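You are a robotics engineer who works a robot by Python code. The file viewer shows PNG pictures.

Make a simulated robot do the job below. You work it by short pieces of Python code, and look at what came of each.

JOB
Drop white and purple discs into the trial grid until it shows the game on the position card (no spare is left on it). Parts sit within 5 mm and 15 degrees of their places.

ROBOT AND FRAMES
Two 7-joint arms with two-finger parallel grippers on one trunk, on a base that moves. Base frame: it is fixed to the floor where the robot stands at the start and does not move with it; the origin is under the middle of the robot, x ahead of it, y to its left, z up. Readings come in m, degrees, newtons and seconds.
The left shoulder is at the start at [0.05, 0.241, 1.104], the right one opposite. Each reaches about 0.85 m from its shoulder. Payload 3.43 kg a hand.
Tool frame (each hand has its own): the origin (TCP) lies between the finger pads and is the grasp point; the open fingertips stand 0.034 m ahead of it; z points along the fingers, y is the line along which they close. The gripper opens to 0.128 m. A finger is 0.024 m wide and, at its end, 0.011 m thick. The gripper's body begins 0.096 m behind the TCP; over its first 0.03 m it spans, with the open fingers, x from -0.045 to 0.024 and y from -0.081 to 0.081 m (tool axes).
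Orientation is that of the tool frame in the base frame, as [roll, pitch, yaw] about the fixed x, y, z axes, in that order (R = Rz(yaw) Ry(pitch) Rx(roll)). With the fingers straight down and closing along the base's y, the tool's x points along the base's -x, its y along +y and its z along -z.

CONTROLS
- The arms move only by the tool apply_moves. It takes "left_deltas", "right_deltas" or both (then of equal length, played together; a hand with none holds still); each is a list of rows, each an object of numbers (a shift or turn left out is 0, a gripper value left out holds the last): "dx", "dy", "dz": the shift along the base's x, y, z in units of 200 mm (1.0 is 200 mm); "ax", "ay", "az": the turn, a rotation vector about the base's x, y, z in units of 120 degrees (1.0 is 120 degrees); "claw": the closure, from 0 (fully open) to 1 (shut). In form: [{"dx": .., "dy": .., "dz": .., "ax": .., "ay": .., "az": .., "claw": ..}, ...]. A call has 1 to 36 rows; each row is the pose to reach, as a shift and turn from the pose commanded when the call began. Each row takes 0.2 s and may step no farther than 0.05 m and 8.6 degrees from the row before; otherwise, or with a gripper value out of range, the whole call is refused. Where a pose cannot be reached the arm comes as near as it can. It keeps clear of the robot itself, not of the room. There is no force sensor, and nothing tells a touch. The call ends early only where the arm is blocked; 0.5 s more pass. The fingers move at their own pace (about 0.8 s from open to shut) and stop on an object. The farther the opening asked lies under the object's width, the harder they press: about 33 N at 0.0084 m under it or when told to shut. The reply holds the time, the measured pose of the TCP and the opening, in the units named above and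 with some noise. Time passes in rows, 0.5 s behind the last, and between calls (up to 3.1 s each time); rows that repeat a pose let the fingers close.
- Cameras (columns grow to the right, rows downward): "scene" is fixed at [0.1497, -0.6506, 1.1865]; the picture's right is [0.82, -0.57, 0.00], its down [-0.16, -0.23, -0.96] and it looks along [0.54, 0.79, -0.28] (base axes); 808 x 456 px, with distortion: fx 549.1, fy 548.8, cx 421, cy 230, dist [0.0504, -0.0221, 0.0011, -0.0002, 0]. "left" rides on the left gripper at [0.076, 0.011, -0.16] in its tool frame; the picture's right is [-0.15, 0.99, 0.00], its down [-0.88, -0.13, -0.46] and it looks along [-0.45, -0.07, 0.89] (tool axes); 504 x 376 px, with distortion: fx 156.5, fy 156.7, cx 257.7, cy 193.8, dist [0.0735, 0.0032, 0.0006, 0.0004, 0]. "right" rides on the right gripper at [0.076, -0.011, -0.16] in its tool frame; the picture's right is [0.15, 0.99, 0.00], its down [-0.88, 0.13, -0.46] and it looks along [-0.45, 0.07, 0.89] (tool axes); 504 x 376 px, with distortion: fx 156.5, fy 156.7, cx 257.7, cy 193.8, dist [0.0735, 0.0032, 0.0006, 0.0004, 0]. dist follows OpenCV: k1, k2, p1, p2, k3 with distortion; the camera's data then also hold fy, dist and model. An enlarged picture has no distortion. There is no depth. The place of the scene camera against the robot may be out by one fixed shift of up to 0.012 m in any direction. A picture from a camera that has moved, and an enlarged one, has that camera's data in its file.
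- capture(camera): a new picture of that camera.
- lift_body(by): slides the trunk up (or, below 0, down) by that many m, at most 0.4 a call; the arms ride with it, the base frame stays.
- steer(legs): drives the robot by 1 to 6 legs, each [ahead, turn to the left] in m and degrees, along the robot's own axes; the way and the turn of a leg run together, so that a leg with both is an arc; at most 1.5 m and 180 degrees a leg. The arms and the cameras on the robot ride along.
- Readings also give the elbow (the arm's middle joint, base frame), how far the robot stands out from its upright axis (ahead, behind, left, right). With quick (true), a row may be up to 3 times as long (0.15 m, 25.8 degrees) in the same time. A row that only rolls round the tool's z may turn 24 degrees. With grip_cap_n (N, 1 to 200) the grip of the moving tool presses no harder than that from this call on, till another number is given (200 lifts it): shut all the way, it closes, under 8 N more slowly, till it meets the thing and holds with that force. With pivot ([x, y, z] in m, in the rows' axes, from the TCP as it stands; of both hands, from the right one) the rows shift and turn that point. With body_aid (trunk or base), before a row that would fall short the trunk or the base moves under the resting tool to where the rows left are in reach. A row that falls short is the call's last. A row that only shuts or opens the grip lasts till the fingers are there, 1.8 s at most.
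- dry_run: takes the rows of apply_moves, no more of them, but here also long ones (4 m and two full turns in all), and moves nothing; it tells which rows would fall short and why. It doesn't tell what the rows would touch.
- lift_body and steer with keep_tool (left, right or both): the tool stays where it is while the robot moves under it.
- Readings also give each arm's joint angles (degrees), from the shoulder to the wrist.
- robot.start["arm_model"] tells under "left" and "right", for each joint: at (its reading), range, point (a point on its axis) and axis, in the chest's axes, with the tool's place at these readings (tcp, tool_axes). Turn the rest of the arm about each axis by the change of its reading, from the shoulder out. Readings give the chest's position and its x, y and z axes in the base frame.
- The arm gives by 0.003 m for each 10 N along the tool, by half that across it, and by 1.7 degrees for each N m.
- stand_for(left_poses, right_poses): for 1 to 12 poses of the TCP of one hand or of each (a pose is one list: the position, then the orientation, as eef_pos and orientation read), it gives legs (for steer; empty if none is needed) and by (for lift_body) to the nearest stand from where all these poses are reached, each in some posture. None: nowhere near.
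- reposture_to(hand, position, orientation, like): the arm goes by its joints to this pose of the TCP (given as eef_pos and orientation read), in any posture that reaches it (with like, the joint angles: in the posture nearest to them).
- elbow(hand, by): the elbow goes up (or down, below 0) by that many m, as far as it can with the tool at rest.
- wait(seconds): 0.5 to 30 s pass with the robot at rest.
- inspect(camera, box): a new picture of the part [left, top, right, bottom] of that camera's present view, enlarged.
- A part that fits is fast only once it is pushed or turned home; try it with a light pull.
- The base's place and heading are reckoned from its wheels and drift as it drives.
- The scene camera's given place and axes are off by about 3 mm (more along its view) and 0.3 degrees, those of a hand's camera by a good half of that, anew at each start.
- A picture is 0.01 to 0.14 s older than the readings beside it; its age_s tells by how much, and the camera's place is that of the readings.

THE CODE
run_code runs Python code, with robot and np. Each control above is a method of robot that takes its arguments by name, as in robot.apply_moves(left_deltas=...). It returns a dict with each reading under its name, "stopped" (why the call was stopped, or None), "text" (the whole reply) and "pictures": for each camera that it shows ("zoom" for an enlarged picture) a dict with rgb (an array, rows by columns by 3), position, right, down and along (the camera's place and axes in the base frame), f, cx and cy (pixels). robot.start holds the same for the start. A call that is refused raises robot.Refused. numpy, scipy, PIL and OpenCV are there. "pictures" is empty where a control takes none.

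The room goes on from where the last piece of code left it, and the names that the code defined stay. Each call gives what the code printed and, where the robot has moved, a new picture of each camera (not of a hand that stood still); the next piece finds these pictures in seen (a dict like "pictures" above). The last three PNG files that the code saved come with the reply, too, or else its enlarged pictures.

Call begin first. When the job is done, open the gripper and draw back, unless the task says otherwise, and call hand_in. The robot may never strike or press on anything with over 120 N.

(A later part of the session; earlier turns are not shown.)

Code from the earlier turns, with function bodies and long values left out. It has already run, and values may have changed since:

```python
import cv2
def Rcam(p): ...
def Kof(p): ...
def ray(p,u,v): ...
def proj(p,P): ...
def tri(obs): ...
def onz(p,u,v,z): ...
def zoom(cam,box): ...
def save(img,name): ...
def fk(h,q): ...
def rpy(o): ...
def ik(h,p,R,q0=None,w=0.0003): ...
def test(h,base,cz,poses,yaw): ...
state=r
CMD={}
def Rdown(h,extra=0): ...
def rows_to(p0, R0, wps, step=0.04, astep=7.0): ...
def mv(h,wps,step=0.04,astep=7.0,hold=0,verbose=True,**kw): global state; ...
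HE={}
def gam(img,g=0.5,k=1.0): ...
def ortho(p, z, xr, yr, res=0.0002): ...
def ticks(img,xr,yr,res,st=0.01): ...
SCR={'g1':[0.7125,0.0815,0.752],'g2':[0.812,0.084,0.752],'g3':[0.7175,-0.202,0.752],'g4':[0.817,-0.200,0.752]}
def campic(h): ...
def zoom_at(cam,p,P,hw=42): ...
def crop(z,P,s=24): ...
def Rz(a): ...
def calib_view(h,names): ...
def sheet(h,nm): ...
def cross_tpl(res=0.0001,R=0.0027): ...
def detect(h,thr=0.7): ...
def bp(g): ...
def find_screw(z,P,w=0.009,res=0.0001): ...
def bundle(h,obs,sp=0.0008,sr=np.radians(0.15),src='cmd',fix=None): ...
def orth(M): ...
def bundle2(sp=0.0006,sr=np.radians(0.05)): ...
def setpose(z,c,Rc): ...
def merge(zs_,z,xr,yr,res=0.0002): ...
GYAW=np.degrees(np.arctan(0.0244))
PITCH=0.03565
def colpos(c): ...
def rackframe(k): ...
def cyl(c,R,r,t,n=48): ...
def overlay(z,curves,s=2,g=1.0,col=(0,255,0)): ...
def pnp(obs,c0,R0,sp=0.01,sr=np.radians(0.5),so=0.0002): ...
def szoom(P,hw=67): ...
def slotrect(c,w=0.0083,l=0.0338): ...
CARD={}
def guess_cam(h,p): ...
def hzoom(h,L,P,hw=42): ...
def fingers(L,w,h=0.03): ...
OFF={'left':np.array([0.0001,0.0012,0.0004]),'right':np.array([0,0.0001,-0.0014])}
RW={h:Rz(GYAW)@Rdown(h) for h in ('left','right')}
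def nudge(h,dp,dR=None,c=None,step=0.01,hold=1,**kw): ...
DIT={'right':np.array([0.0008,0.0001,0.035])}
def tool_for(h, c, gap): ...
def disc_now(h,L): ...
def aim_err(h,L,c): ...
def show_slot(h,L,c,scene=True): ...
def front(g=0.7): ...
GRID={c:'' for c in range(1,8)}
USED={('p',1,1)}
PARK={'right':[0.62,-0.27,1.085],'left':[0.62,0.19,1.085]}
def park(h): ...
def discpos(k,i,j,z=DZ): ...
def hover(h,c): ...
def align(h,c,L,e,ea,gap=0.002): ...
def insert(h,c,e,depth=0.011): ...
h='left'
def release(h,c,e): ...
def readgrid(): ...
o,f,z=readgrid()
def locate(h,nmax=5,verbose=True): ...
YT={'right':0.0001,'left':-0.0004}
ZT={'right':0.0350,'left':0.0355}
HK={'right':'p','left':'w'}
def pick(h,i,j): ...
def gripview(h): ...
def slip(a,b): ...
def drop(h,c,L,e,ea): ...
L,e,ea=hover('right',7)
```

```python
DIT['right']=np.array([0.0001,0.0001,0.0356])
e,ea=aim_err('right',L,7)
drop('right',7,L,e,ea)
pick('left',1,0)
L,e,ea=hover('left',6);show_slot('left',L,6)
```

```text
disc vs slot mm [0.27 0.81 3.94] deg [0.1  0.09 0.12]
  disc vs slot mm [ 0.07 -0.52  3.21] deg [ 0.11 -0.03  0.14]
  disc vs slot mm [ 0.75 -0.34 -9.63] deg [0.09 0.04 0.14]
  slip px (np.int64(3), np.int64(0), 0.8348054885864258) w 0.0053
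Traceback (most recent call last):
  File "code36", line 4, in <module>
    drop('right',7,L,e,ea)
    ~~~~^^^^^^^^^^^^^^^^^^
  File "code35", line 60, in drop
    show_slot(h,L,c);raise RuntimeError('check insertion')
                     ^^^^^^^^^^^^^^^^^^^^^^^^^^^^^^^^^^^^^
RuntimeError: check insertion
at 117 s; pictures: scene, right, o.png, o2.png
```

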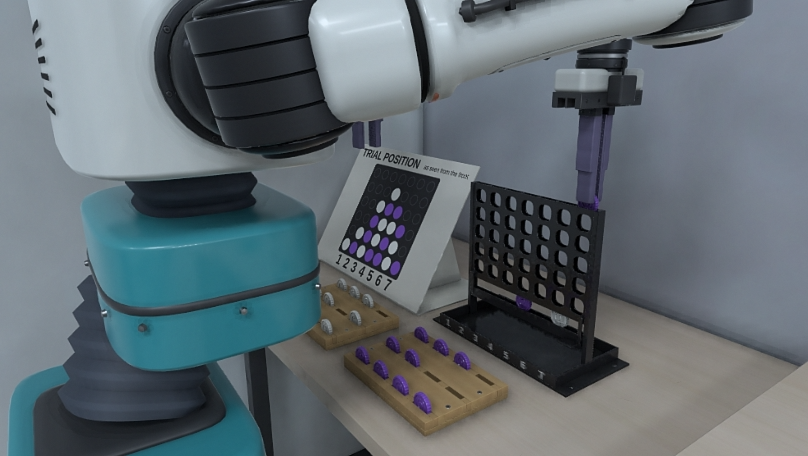

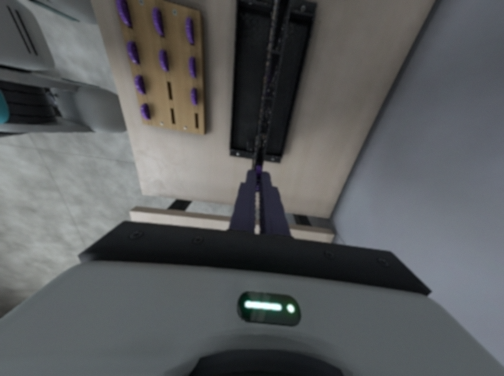

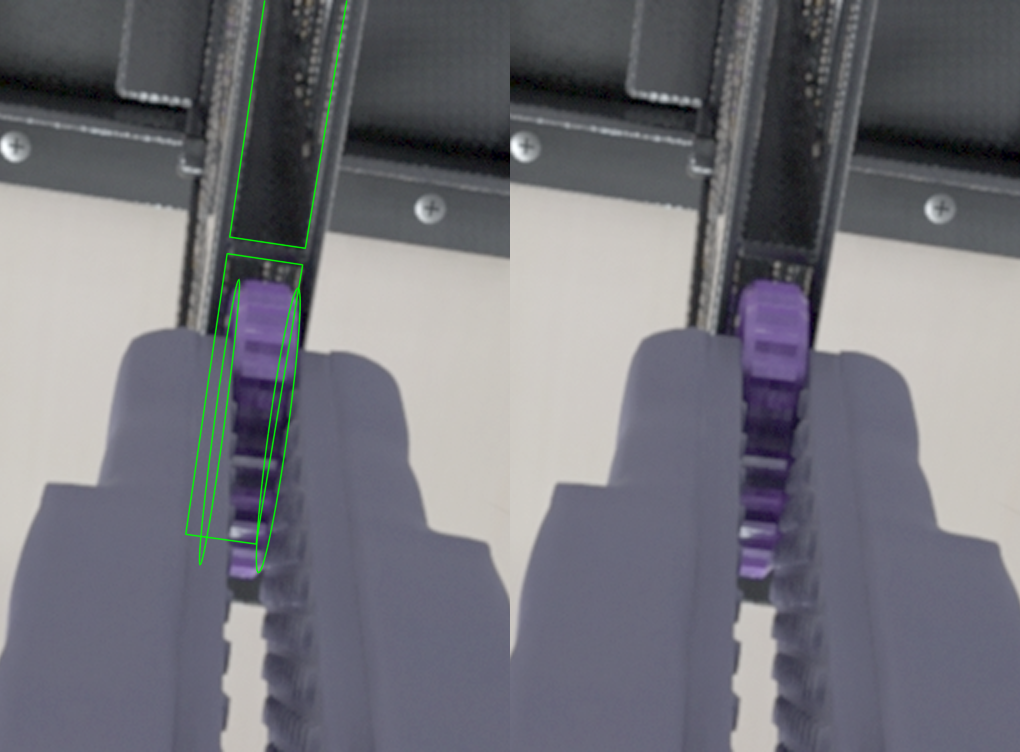

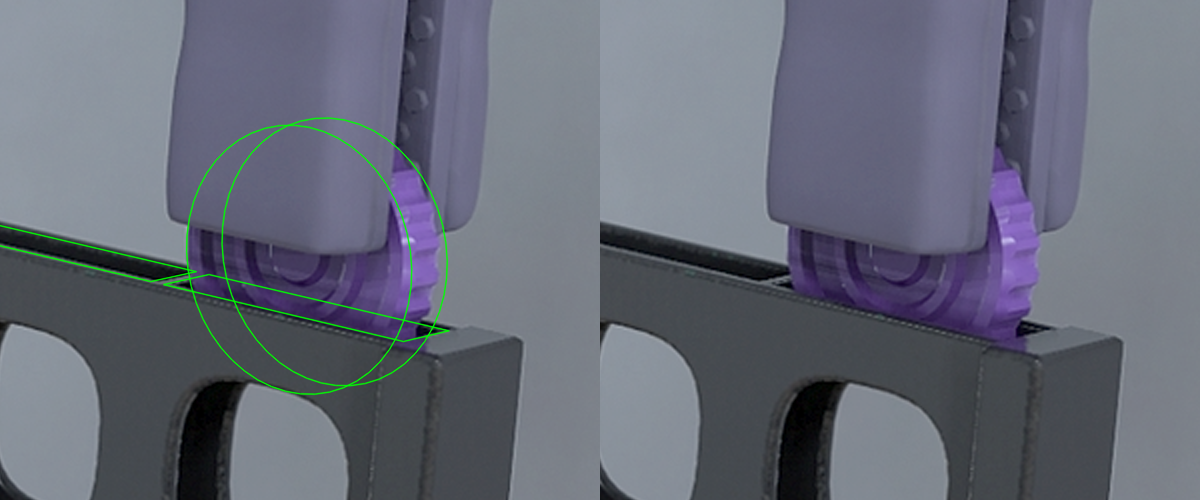

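```python
L=locate('right');e,ea=aim_err('right',L,7)
release('right',7,e);GRID[7]+='P';park('right')
f,z=front();save(gam(f,0.7),'grid.png')
def drop(h,c,L,e,ea):
    col='P' if h=='right' else 'W';assert CARD[c][len(GRID[c])]==col
    a=gripview(h);a['uv']=proj(setpose(a,*L['cam']),disc_now(h,L))[0]
    L,e,ea=align(h,c,L,e,ea)
    L,e,ea=insert(h,c,e)
    s=slip(a,gripview(h));print('  slip px',s,'w',state[h+'_width'])
    if not(abs(s[0])<=5 and abs(s[1])<=3 and s[2]>0.7 and e[2]<-0.0088 and abs(e[0])<0.0012):
        show_slot(h,L,c);raise RuntimeError('check insertion')
    release(h,c,e);GRID[c]+=col
    park(h)
    f,z=front();save(gam(f,0.7),'grid.png');print(GRID)
pick('left',1,0)
L,e,ea=hover('left',6);show_slot('left',L,6)
```

```text
locate ['g3', 'g4', 'p2', 'p4', 'g2', 'p1'] rms 0.44 vs read [-0.44  0.55 -0.28] vs cmd [ 1.02  0.   -0.43]
  disc vs slot mm [ 0.7  -0.36 -9.59] deg [0.09 0.03 0.14]
  disc vs slot mm [ -0.35   0.59 -10.89] deg [ 0.06 -0.01  0.15]
  locate ['p3', 'p4', 'w1', 'w2', 'g1'] rms 0.85 vs read [-0.    0.24 -0.05] vs cmd [ 1.14  1.42 -1.03]
  to go [ 0.39 -0.12 -1.87] stands [0.455, 0.28, 0.524, 0.58]
  disc in tool [ 0.19 -0.73 35.  ] w 0.0053
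left cmd [ 0.7687 -0.1327  1.0485] err mm [0.6 2.3 0.7] deg [0.1 0.  0. ] w 0.0053 chest [0.2336, -0.0596, 1.1789] stopped None
  locate ['g3', 'g4', 'p2', 'p1', 'p4', 'p3', 'w2', 'w1'] rms 0.53 vs read [-0.28 -0.26  0.06] vs cmd [0.05 2.17 0.24]
  disc vs slot mm [0.06 1.03 4.84] deg [ 0.11 -0.14 -0.01]
at 133 s; pictures: scene, right, left, grid.png, o.png, o2.png
```

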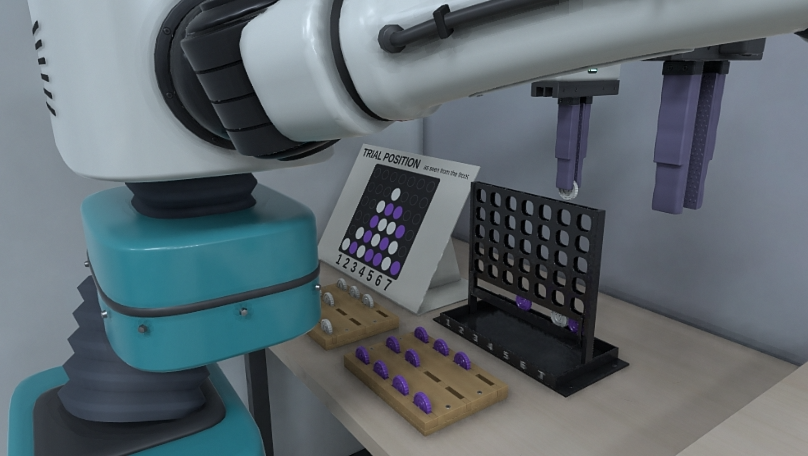

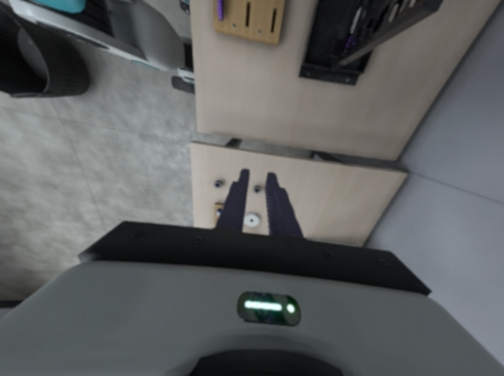

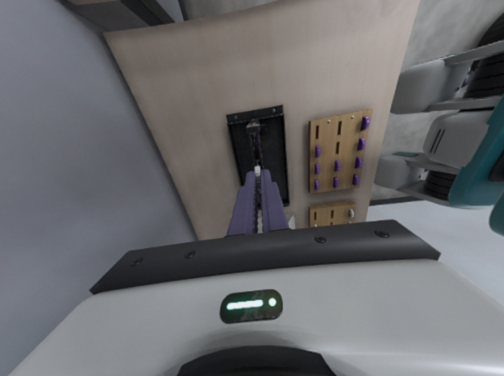

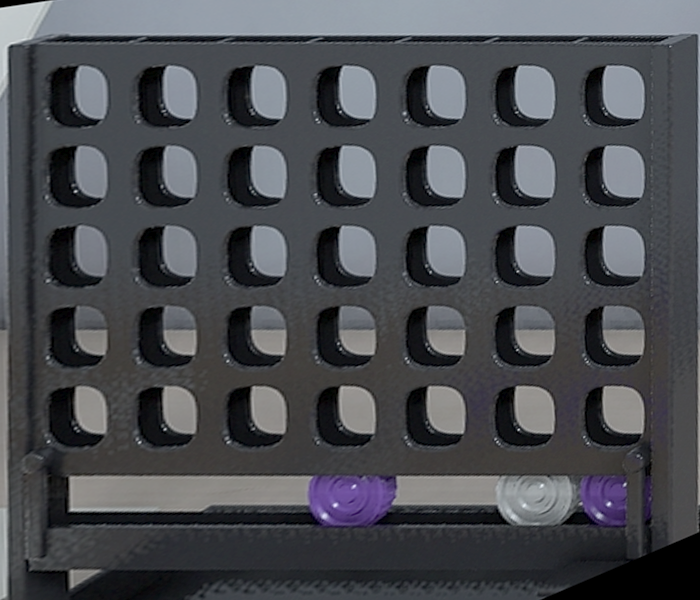

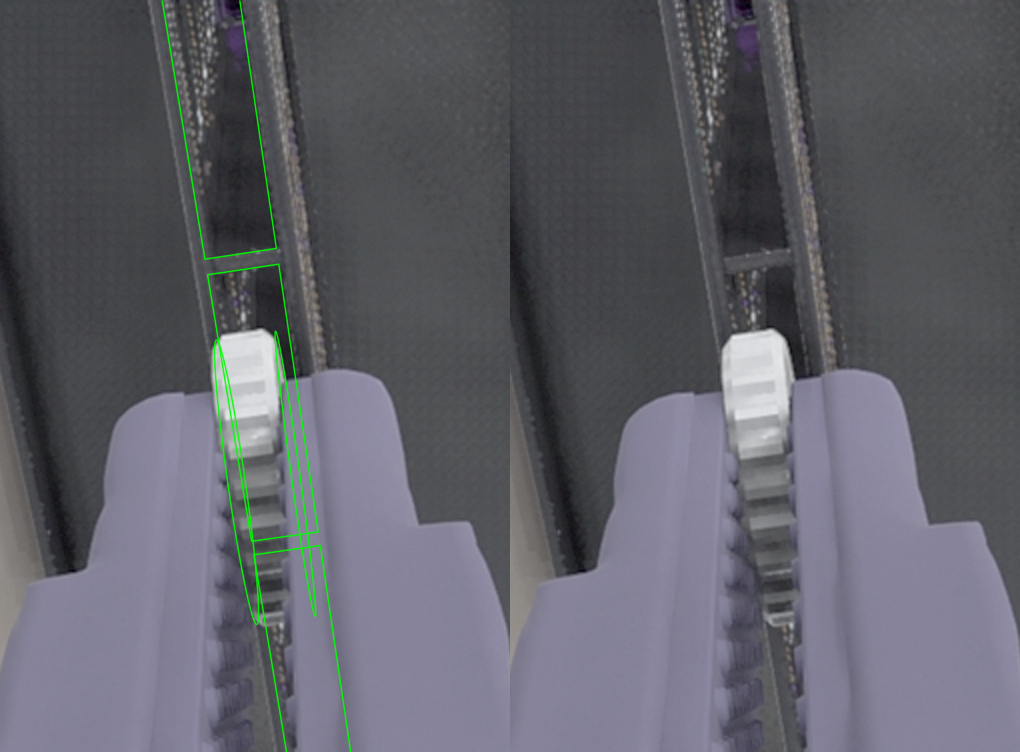

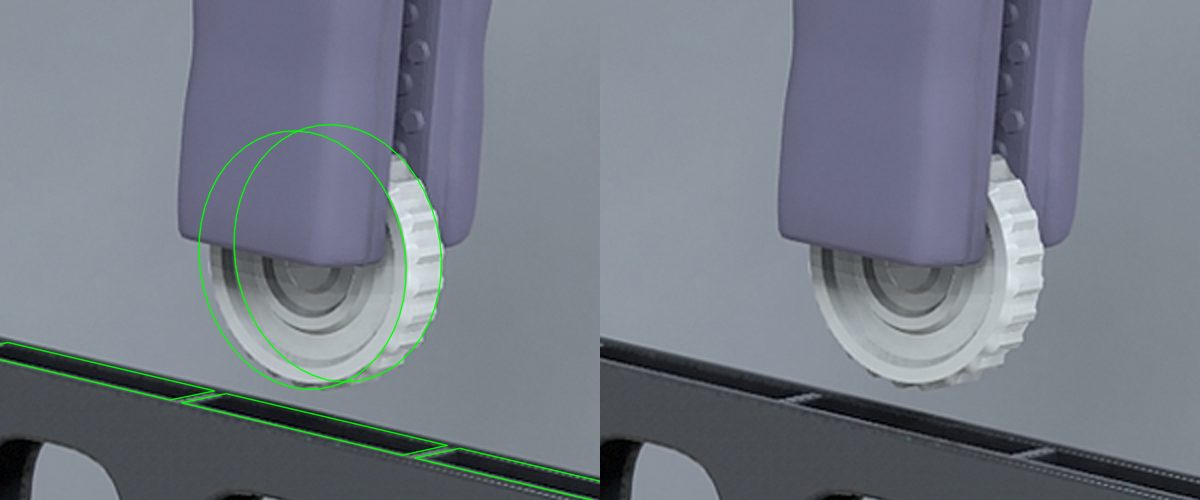

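```python
def insert(h,c,e,depth=0.011):
    nudge(h,Rz(GYAW)@np.array([-0.5*e[0],-0.5*e[1],-0.0035-e[2]]),step=0.003,hold=1,verbose=False)
    L=locate(h,verbose=False);e,ea=aim_err(h,L,c)
    assert abs(e[0])<0.0012 and abs(e[1])<0.003
    nudge(h,Rz(GYAW)@np.array([-0.6*e[0],-0.6*e[1],-depth-e[2]]),step=0.003,hold=1,verbose=False)
    L=locate(h,verbose=False);e,ea=aim_err(h,L,c);return L,e,ea
drop('left',6,L,e,ea)
pick('right',1,2)
L,e,ea=hover('right',6);show_slot('right',L,6)
```

```text
disc vs slot mm [-0.03  0.21  2.13] deg [ 0.12 -0.04 -0.01]
  disc vs slot mm [ 0.09 -0.13 -3.43] deg [ 0.17  0.01 -0.  ]
  disc vs slot mm [ -0.53  -0.03 -10.85] deg [ 0.17 -0.08  0.  ]
  slip px (np.int64(0), np.int64(0), 0.9447947144508362) w 0.0053
{1: '', 2: '', 3: '', 4: 'P', 5: '', 6: 'WW', 7: 'P'}
  locate ['p3', 'p4', 'w1', 'w2', 'g1'] rms 0.57 vs read [-0.23  0.74 -0.09] vs cmd [-1.51 -0.45 -0.7 ]
  to go [-1.56 -0.05  0.21] stands [0.451, 0.28, 0.555, 0.322]
  disc in tool [-1.13 -0.31 34.79] w 0.0057
right cmd [ 0.7691 -0.1307  1.0501] err mm [ 0.5  1.1 -2. ] deg [0.1 0.  0.2] w 0.0057 chest [0.2326, -0.0598, 1.1836] stopped None
  locate ['g1', 'g2', 'g3', 'p4', 'p2', 'p3', 'p1'] rms 0.74 vs read [-0.34 -0.41 -0.37] vs cmd [ 1.24  0.26 -2.66]
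  disc vs slot mm [1.23 0.16 3.74] deg [0.04 0.01 0.11]
at 151 s; pictures: scene, right, left, grid.png, o.png, o2.png
```

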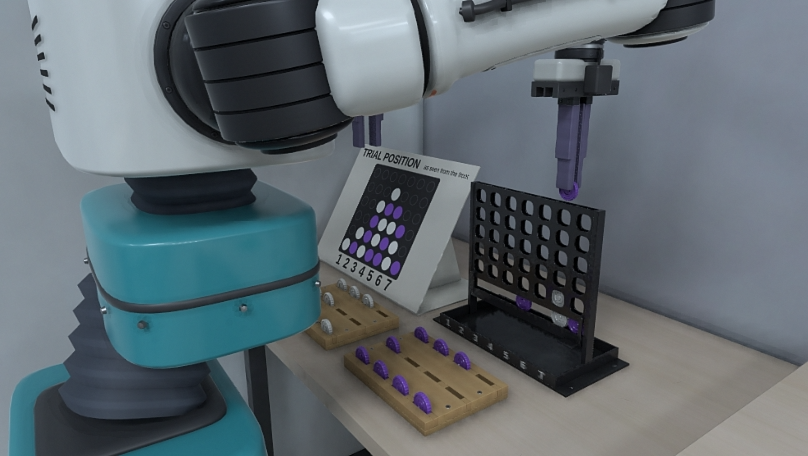

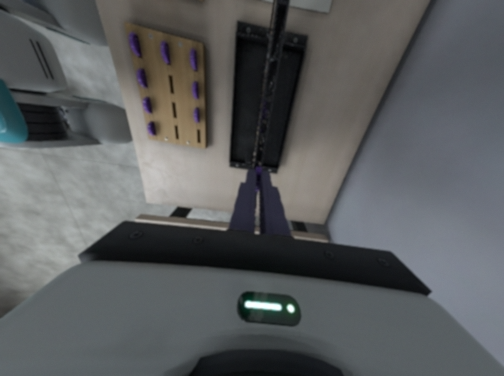

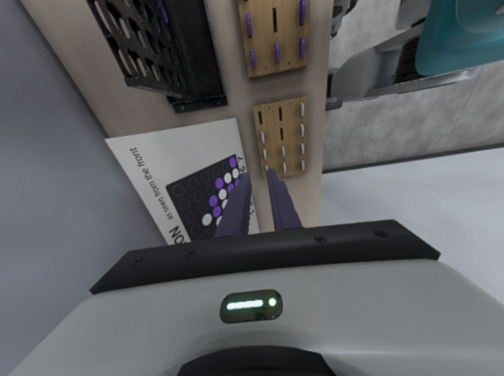

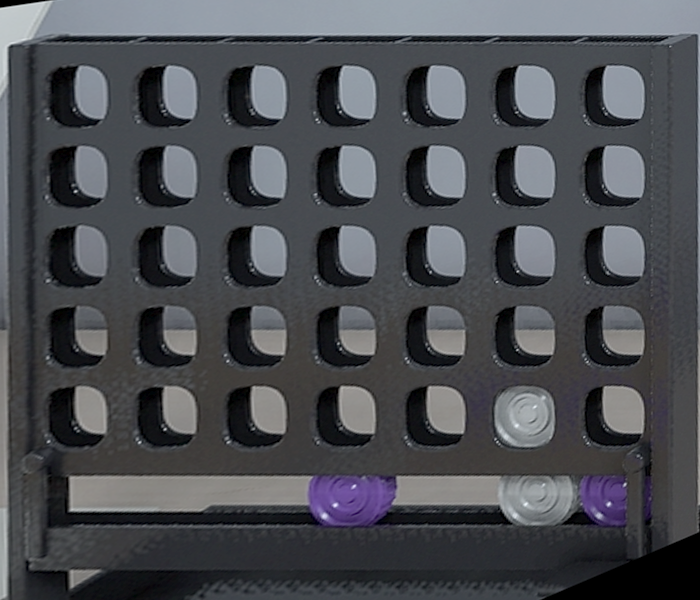

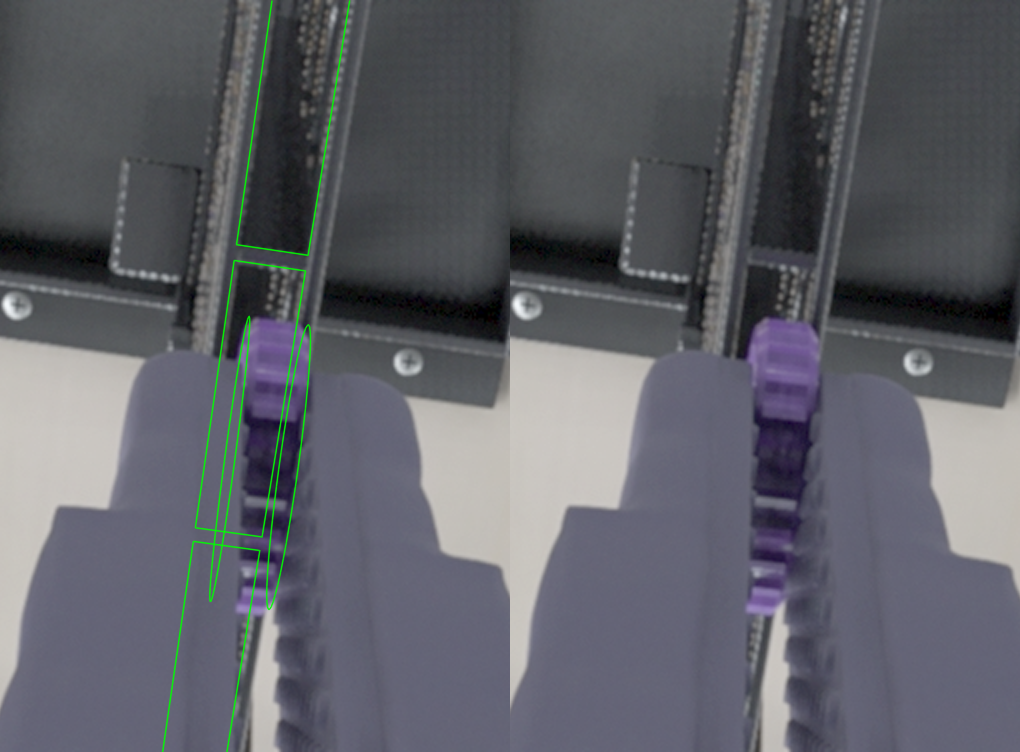

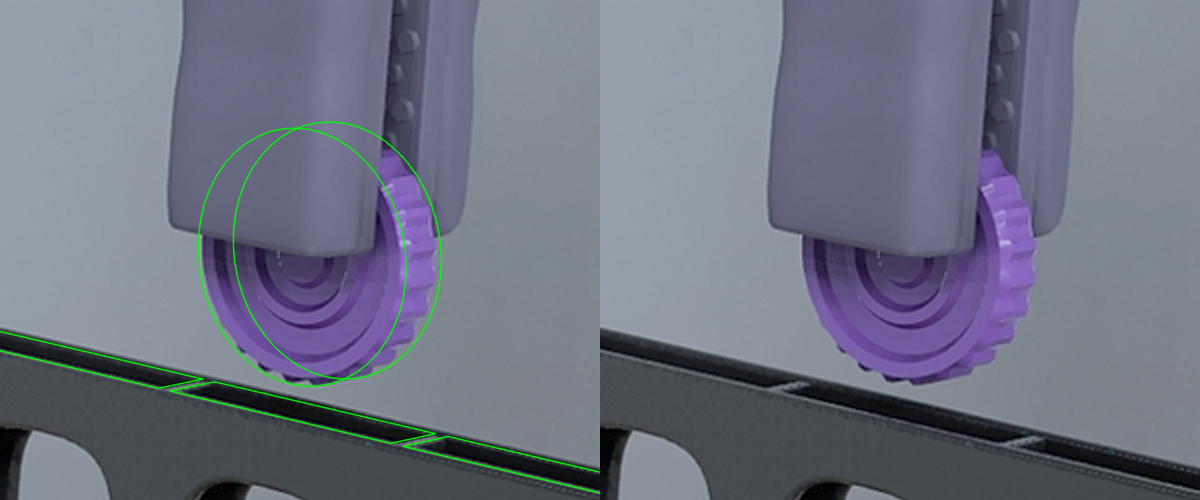

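```python
drop('right',6,L,e,ea)
pick('left',2,1)
L,e,ea=hover('left',1);show_slot('left',L,1)
```

```text
disc vs slot mm [-0.42 -0.1   2.73] deg [ 0.08 -0.04  0.17]
  disc vs slot mm [-0.38 -0.18  1.62] deg [0.09 0.   0.14]
  disc vs slot mm [0.33 0.5  2.38] deg [0.09 0.04 0.08]
  disc vs slot mm [-0.22  0.09 -2.98] deg [0.03 0.   0.19]
  disc vs slot mm [ -0.54   0.12 -11.06] deg [ 0.07 -0.03  0.12]
  slip px (np.int64(1), np.int64(0), 0.8672128915786743) w 0.0057
{1: '', 2: '', 3: '', 4: 'P', 5: '', 6: 'WWP', 7: 'P'}
  locate ['w2', 'w1', 'p4', 'g1', 'g2'] rms 0.04 vs read [-0.49 -0.1   0.01] vs cmd [-1.71  1.2   0.4 ]
  to go [-1.77 -0.04  0.32] stands [0.456, 0.28, 0.548, 0.58]
  disc in tool [-0.04 -0.25 35.15] w 0.0053
left cmd [0.7644 0.0453 1.0487] err mm [-0.3  2.1 -0.8] deg [ 0.3  -0.19  0.  ] w 0.0053 chest [0.2333, -0.0598, 1.1798] stopped None
  locate ['g1', 'g2', 'p4', 'p2', 'g4', 'w2', 'p3', 'p1', 'w1'] rms 0.67 vs read [-0.54  0.16 -0.26] vs cmd [-0.08  2.14 -0.4 ]
  disc vs slot mm [-0.13  1.05  4.2 ] deg [ 0.17 -0.03 -0.  ]
at 170 s; pictures: scene, right, left, grid.png, o.png, o2.png
```

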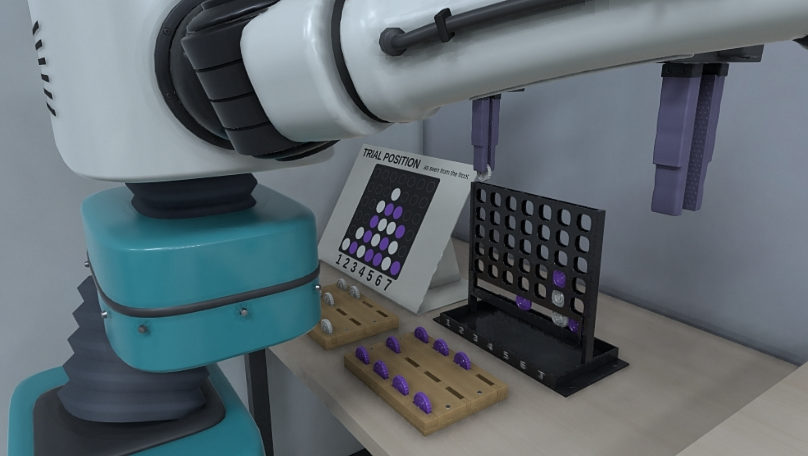

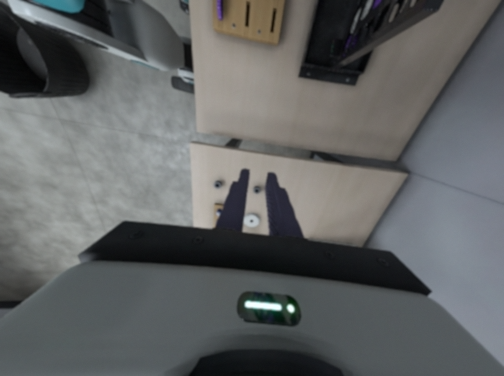

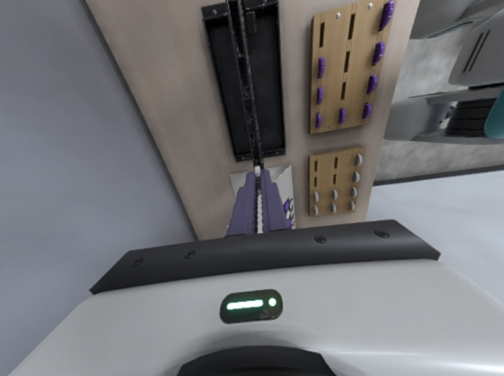

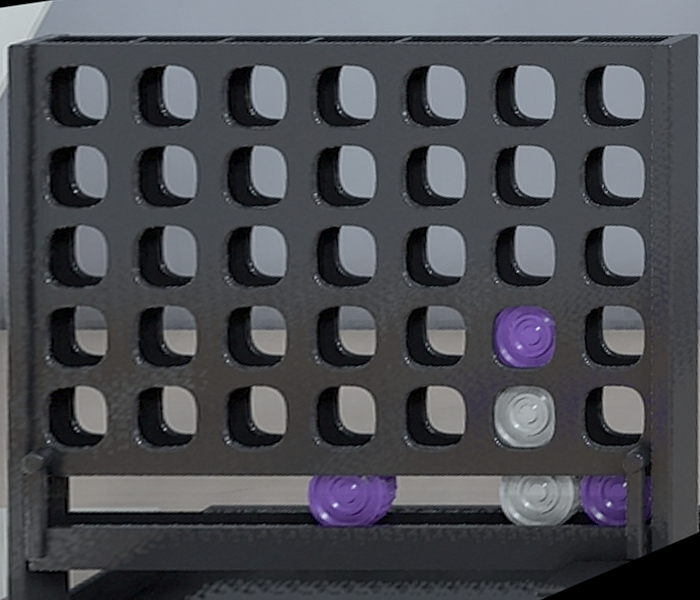

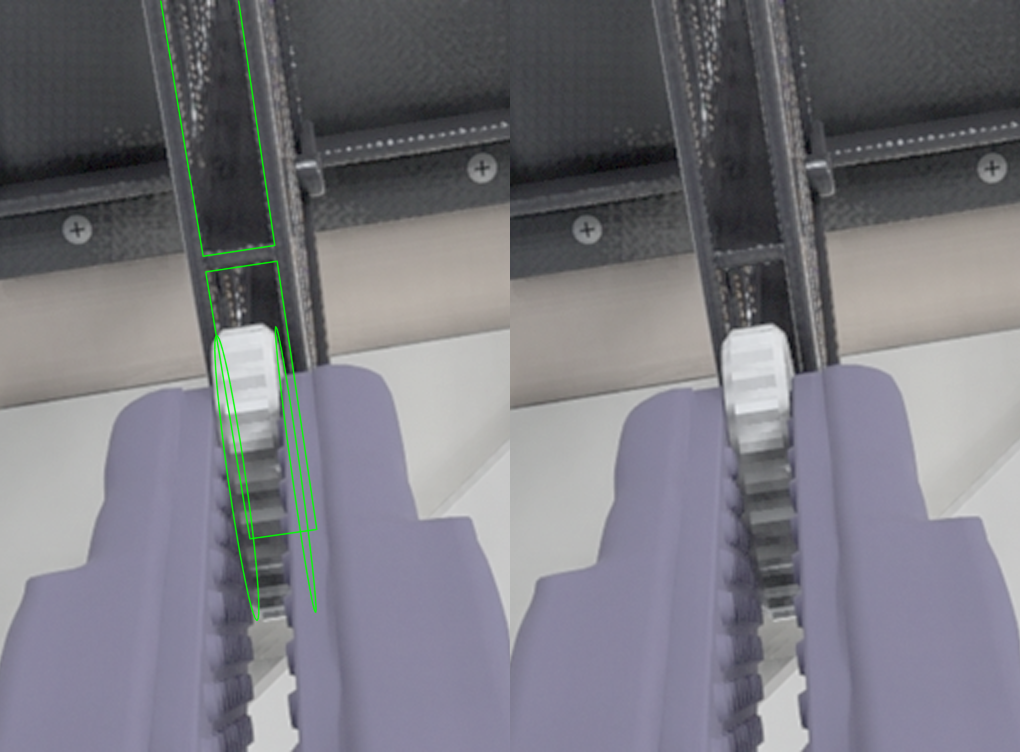

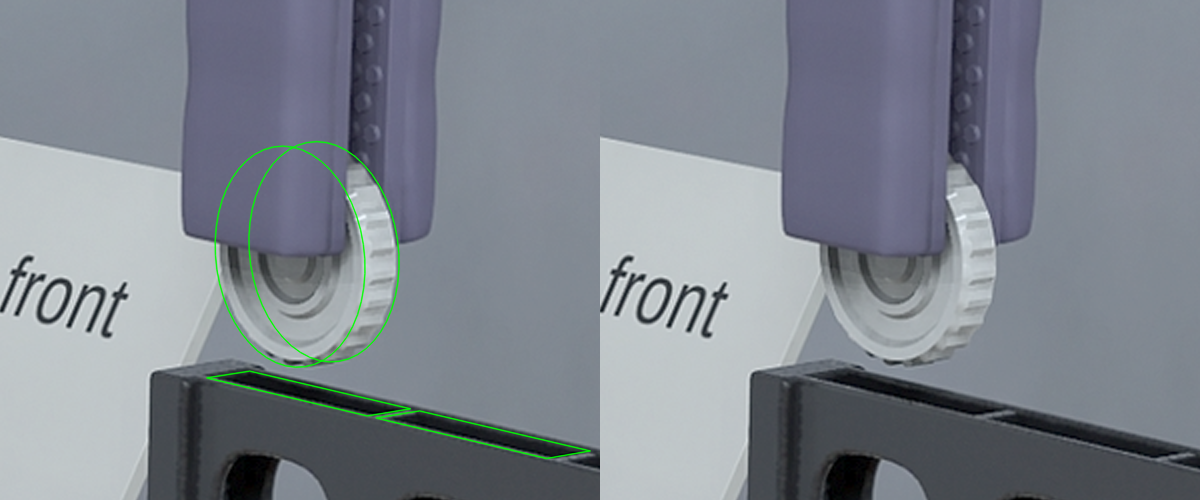

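```python
PARK['left']=[0.60,0.22,1.085]
drop('left',1,L,e,ea)
pick('right',1,3)
L,e,ea=hover('right',2);show_slot('right',L,2)
```

```text
disc vs slot mm [0.53 0.54 2.22] deg [ 0.19 -0.02  0.04]
  disc vs slot mm [-0.27 -0.25  2.03] deg [ 0.15 -0.03  0.04]
  disc vs slot mm [-0.46 -2.14 -3.3 ] deg [ 0.21 -0.08  0.03]
  disc vs slot mm [ -0.05  -0.27 -11.62] deg [0.17 0.02 0.01]
  slip px (np.int64(0), np.int64(0), 0.9446613788604736) w 0.0053
{1: 'W', 2: '', 3: '', 4: 'P', 5: '', 6: 'WWP', 7: 'P'}
  locate ['w1', 'w2', 'p3', 'p4', 'g1'] rms 0.81 vs read [-0.26  0.56 -0.61] vs cmd [ 1.63 -0.04 -1.8 ]
  to go [ 1.29 -0.02 -0.62] stands [0.432, 0.28, 0.574, 0.296]
  disc in tool [-0.12  0.02 35.52] w 0.0057
right cmd [0.7657 0.0109 1.0508] err mm [ 0.6 -0.8 -1.5] deg [-0.1 -0.1  0.3] w 0.0057 chest [0.2336, -0.059, 1.1772] stopped None
  locate ['g1', 'g2', 'w2', 'p4', 'w1', 'p3', 'p2'] rms 0.58 vs read [-0.39  0.41 -0.57] vs cmd [ 0.54  0.16 -2.47]
  disc vs slot mm [0.5  0.08 3.93] deg [0.04 0.06 0.14]
at 189 s; pictures: scene, right, left, grid.png, o.png, o2.png
```

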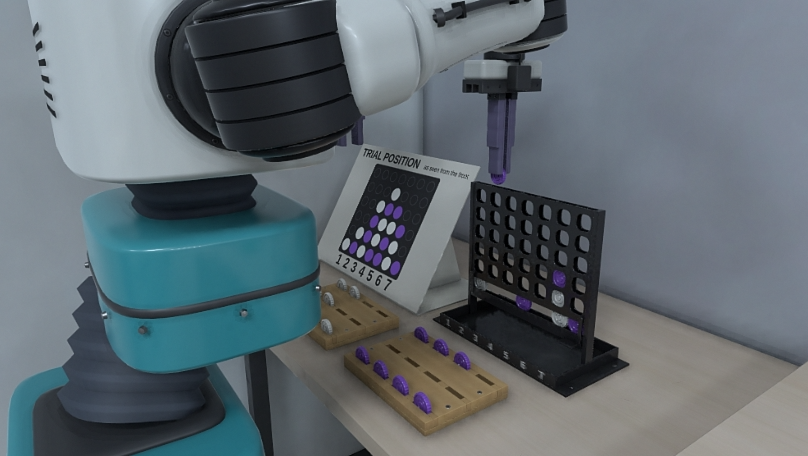

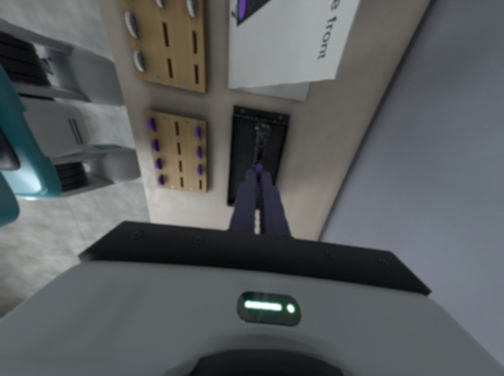

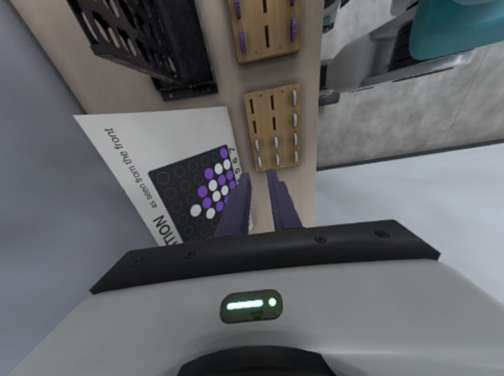

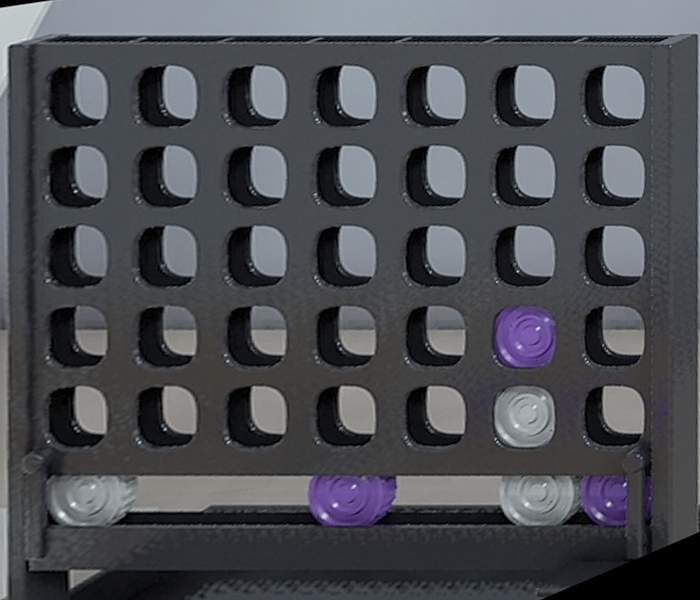

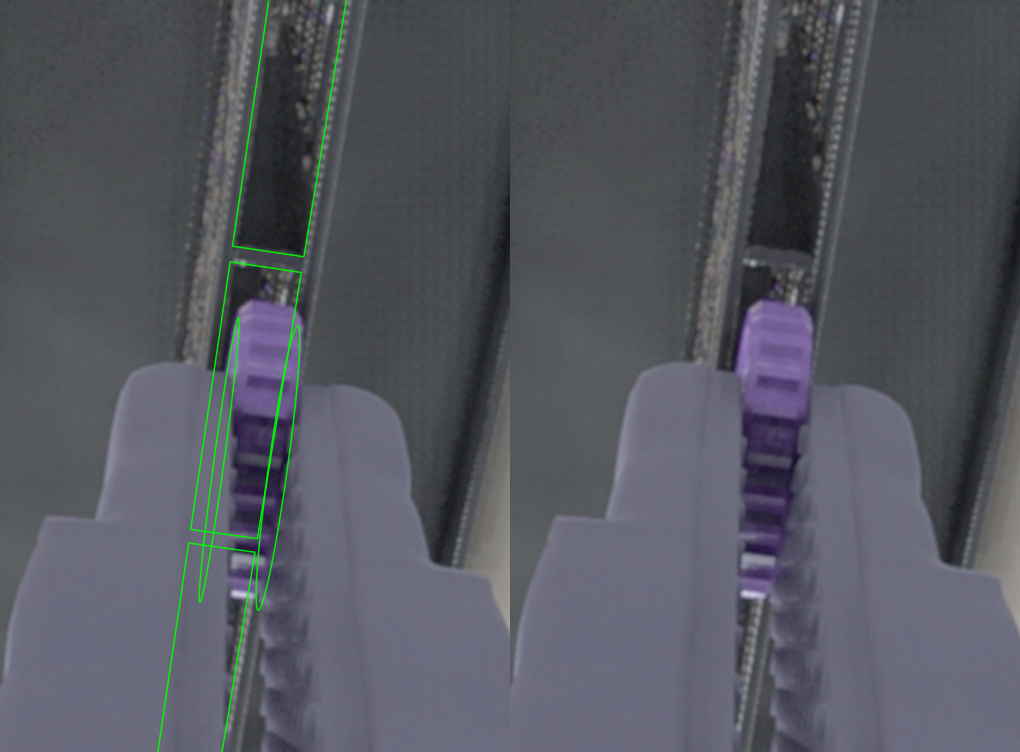

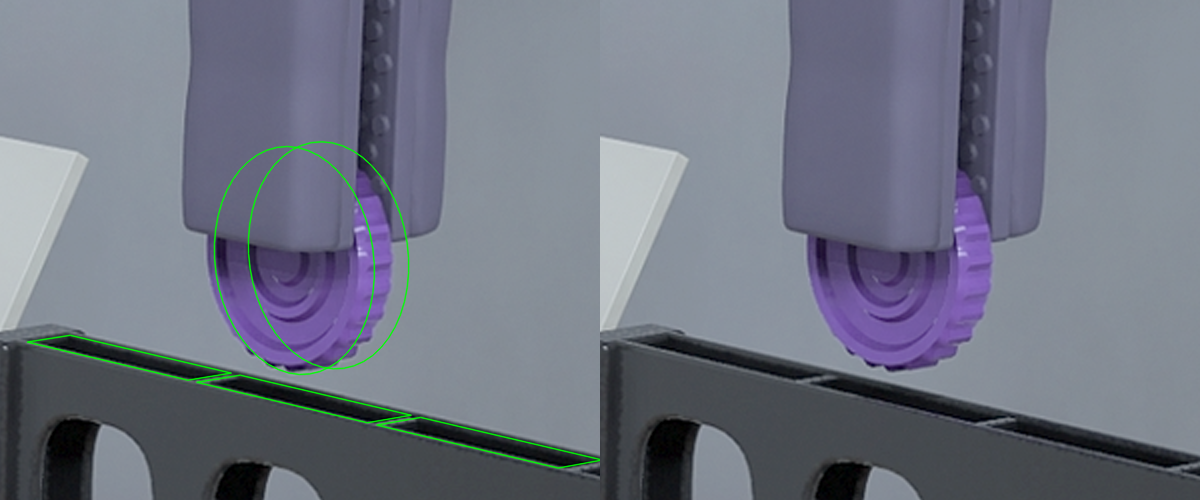

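```python
def refine_disc(h,L):
    z=setpose(gripview(h),*L['cam']);dd=disc_now(h,L);ex,ey=L['R'][:,0],L['R'][:,1]
    ts=np.arange(0.009,0.024,0.0001);prof=[]
    for s in (-0.0012,-0.0006,0,0.0006,0.0012):
        uv=proj(z,dd+np.outer(ts,ex)+s*ey).astype(np.float32)
        prof.append(cv2.remap(np.ascontiguousarray(z['rgb']),uv[None,:,0],uv[None,:,1],cv2.INTER_LINEAR)[0].astype(float))
    pr=np.mean(prof,0);g=(pr[:,2]-pr[:,1]) if h=='right' else pr.min(1)
    k=8;sc=np.array([g[i-k:i].mean()-g[i:i+k].mean() if k<=i<=len(g)-k else -99 for i in range(len(g))])
    sc2=np.array([g[i-k:i].mean()-np.percentile(g[i:i+25],70) if k<=i<=len(g)-k else -99 for i in range(len(g))])
    i=int(np.argmax(sc+0.5*sc2));E=dd+ts[i]*ex
    # distance of disc centre from the sight line through the edge
    c=L['cam'][0];a=L['R'].T@(E-c);b=L['R'].T@(dd-c);a=a[[0,2]]/np.linalg.norm(a[[0,2]]);b=b[[0,2]]
    dist=abs(a[0]*b[1]-a[1]*b[0]);dx=(dist-0.0158)/abs(a[1])
    print('  edge shift mm %.2f'%(dx*1000),'score %.0f'%sc[i]);assert abs(dx)<0.004
    DIT[h]=DIT[h]+[dx,0,0]
_hover=hover
def hover(h,c):
    L,e,ea=_hover(h,c);refine_disc(h,L);e,ea=aim_err(h,L,c);return L,e,ea
refine_disc('right',L);e,ea=aim_err('right',L,2);show_slot('right',L,2)
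```

```text
edge shift mm 2.05 score 36
  disc vs slot mm [0.49 2.12 3.93] deg [0.04 0.06 0.14]
at 189 s; pictures: o.png, o2.png
```

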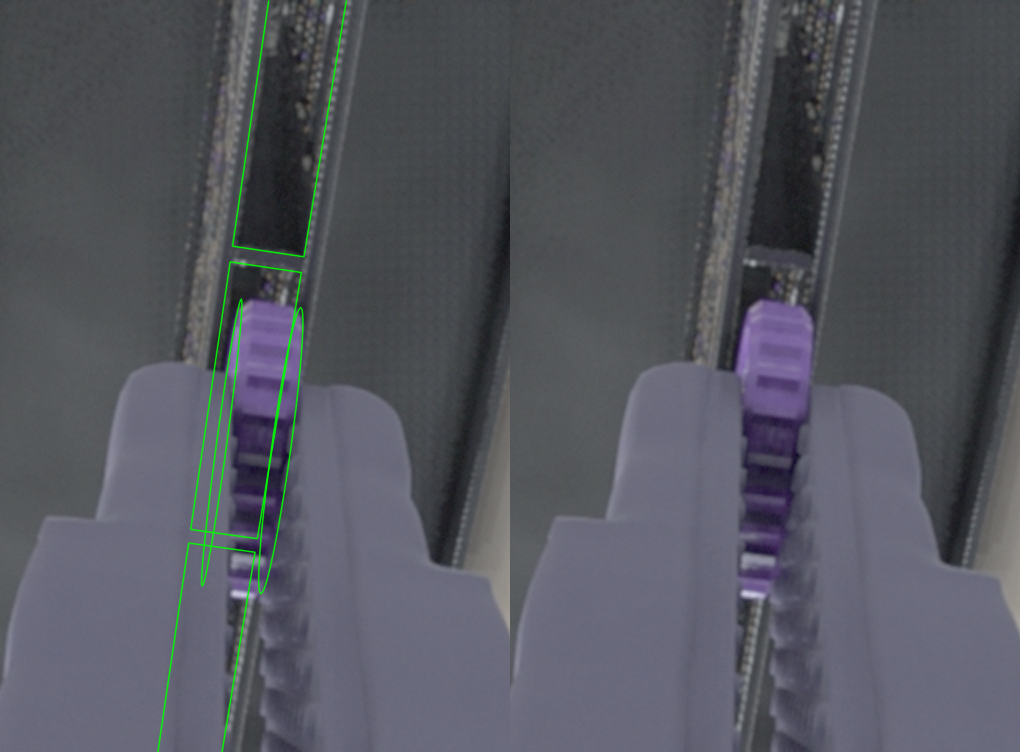

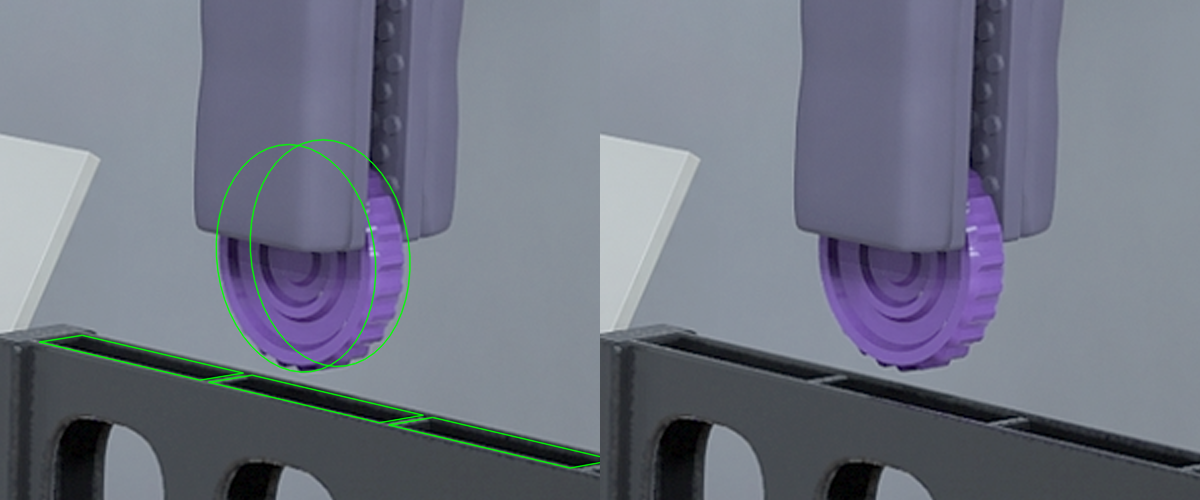

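```python
drop('right',2,L,e,ea)
pick('left',1,2)
L,e,ea=hover('left',2);show_slot('left',L,2)
```

```text
disc vs slot mm [-0.02 -0.33  2.08] deg [ 0.15 -0.02  0.12]
  disc vs slot mm [-0.52  0.53 -3.09] deg [0.11 0.03 0.14]
  disc vs slot mm [ 0.27 -0.27 -9.18] deg [0.05 0.04 0.11]
  slip px (np.int64(3), np.int64(1), 0.8141325116157532) w 0.0057
{1: 'W', 2: 'P', 3: '', 4: 'P', 5: '', 6: 'WWP', 7: 'P'}
  locate ['w1', 'w2', 'g1'] rms 0.52 vs read [-0.49 -0.39 -0.34] vs cmd [-0.75  3.19  0.43]
  to go [-0.28  1.89 -0.19] stands [0.455, 0.28, 0.59, 0.581]
  disc in tool [ 0.55 -0.01 35.3 ] w 0.0055
left cmd [0.7652 0.0102 1.0488] err mm [-0.4  0.8  0.4] deg [0.2 0.  0. ] w 0.0055 chest [0.234, -0.0599, 1.1786] stopped None
  locate ['g3', 'g4', 'g1', 'p2', 'p4', 'p1', 'p3', 'w1'] rms 0.36 vs read [-0.28 -0.32 -0.43] vs cmd [-0.53  0.87 -0.01]
  disc vs slot mm [-0.65 -0.22  4.59] deg [0.14 0.02 0.03]
  edge shift mm 0.31 score 121
  disc vs slot mm [-0.65 -0.53  4.59] deg [0.14 0.02 0.03]
at 208 s; pictures: scene, right, left, grid.png, o.png, o2.png
```

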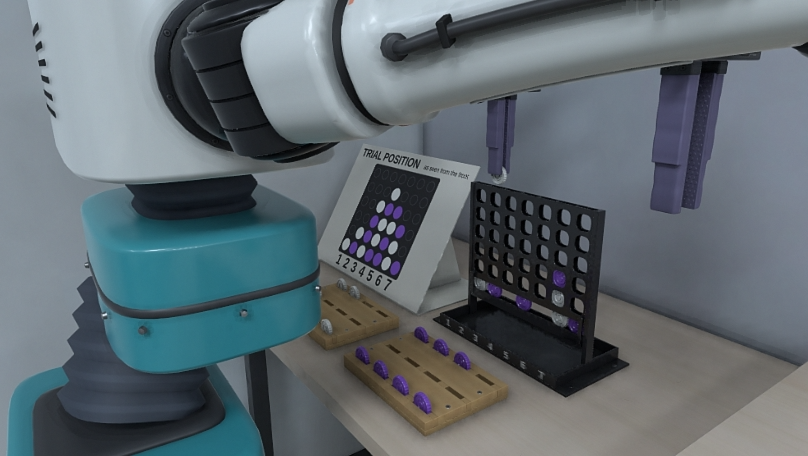

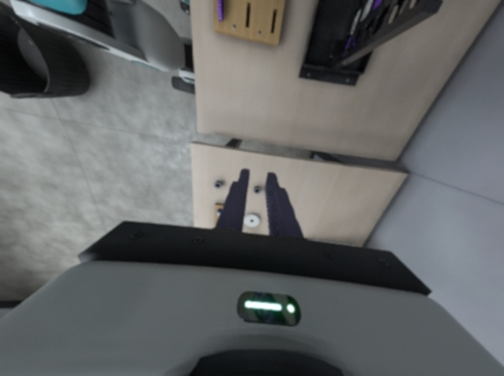

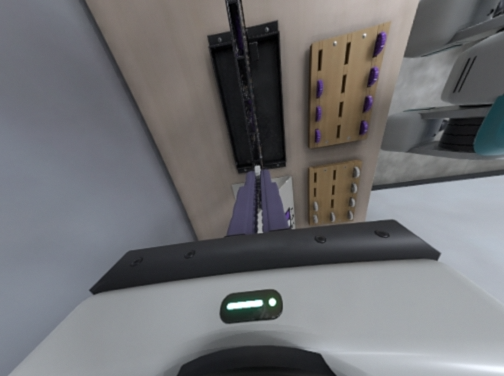

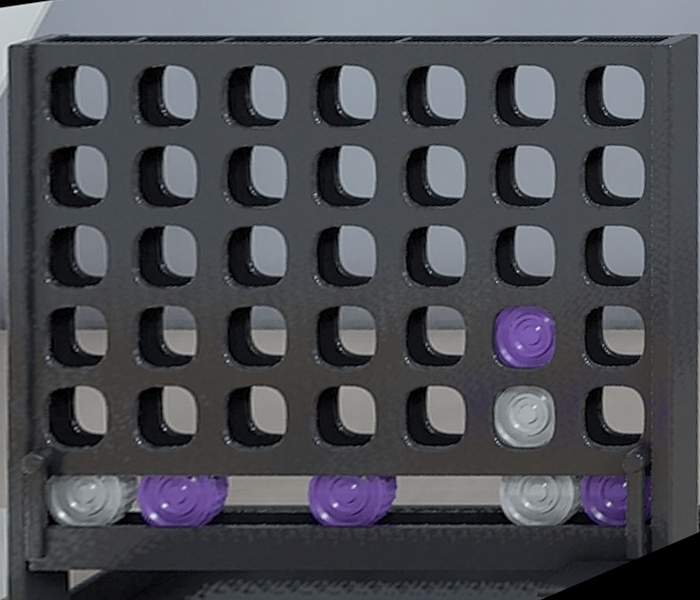

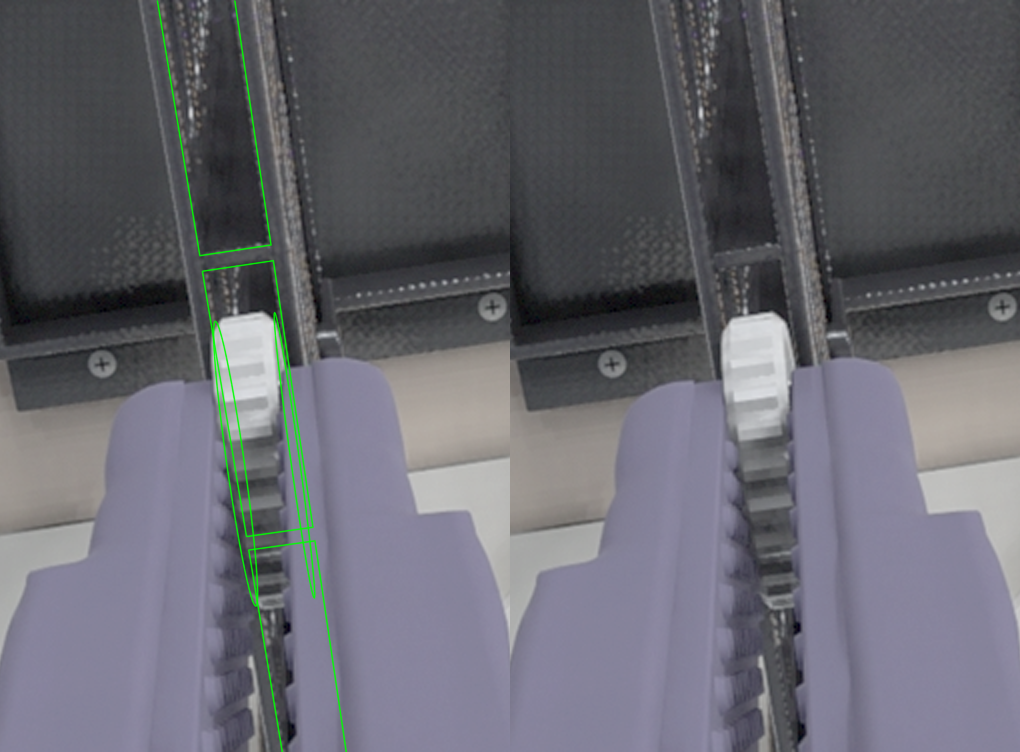

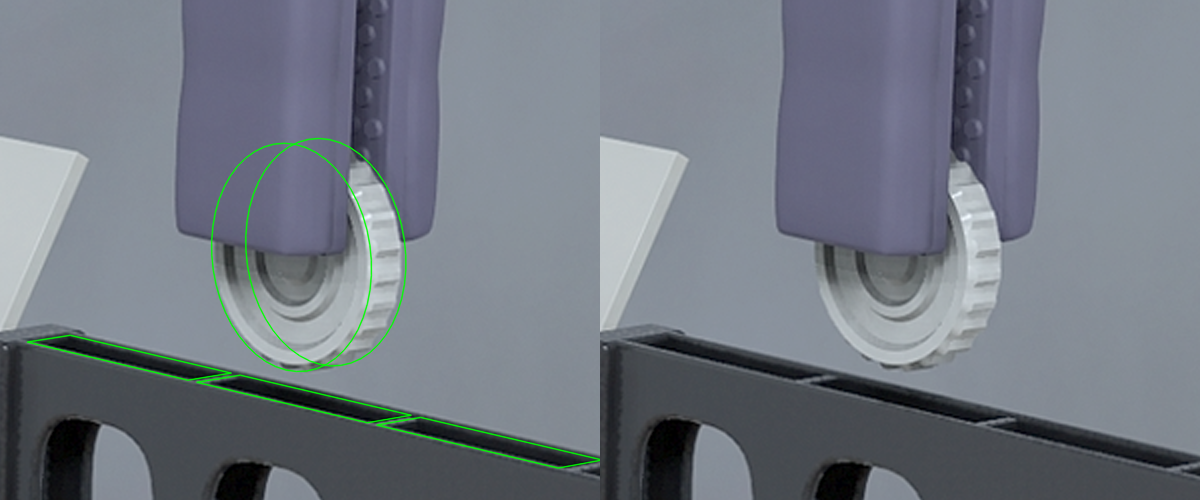

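```python
drop('left',2,L,e,ea)
pick('right',2,1)
L,e,ea=hover('right',5);show_slot('right',L,5)
```

```text
disc vs slot mm [0.11 0.21 2.54] deg [0.15 0.01 0.04]
  disc vs slot mm [ 0.82  0.65 -3.96] deg [0.15 0.   0.06]
  disc vs slot mm [ -0.21   0.03 -10.73] deg [0.19 0.   0.02]
  slip px (np.int64(0), np.int64(0), 0.9060726761817932) w 0.0055
{1: 'W', 2: 'PW', 3: '', 4: 'P', 5: '', 6: 'WWP', 7: 'P'}
  locate ['p4', 'p3', 'p1', 'g1'] rms 0.69 vs read [ 0.02  1.14 -0.76] vs cmd [-1.97 -0.26 -1.95]
  to go [-1.25 -0.67  0.06] stands [0.446, 0.28, 0.577, 0.373]
  disc in tool [-0.08 -0.33 34.94] w 0.0054
right cmd [ 0.7683 -0.0961  1.0502] err mm [ 0.3 -0.4 -1.5] deg [ 0.  -0.   0.2] w 0.0054 chest [0.2325, -0.059, 1.1804] stopped None
  locate ['g1', 'g2', 'p4', 'p2', 'w2', 'p3', 'p1'] rms 0.38 vs read [-0.27  0.62  0.07] vs cmd [ 0.09  0.29 -2.11]
  disc vs slot mm [0.07 0.24 4.29] deg [0.08 0.04 0.14]
  edge shift mm -0.00 score 37
  disc vs slot mm [0.07 0.24 4.29] deg [0.08 0.04 0.14]
at 227 s; pictures: scene, right, left, grid.png, o.png, o2.png
```

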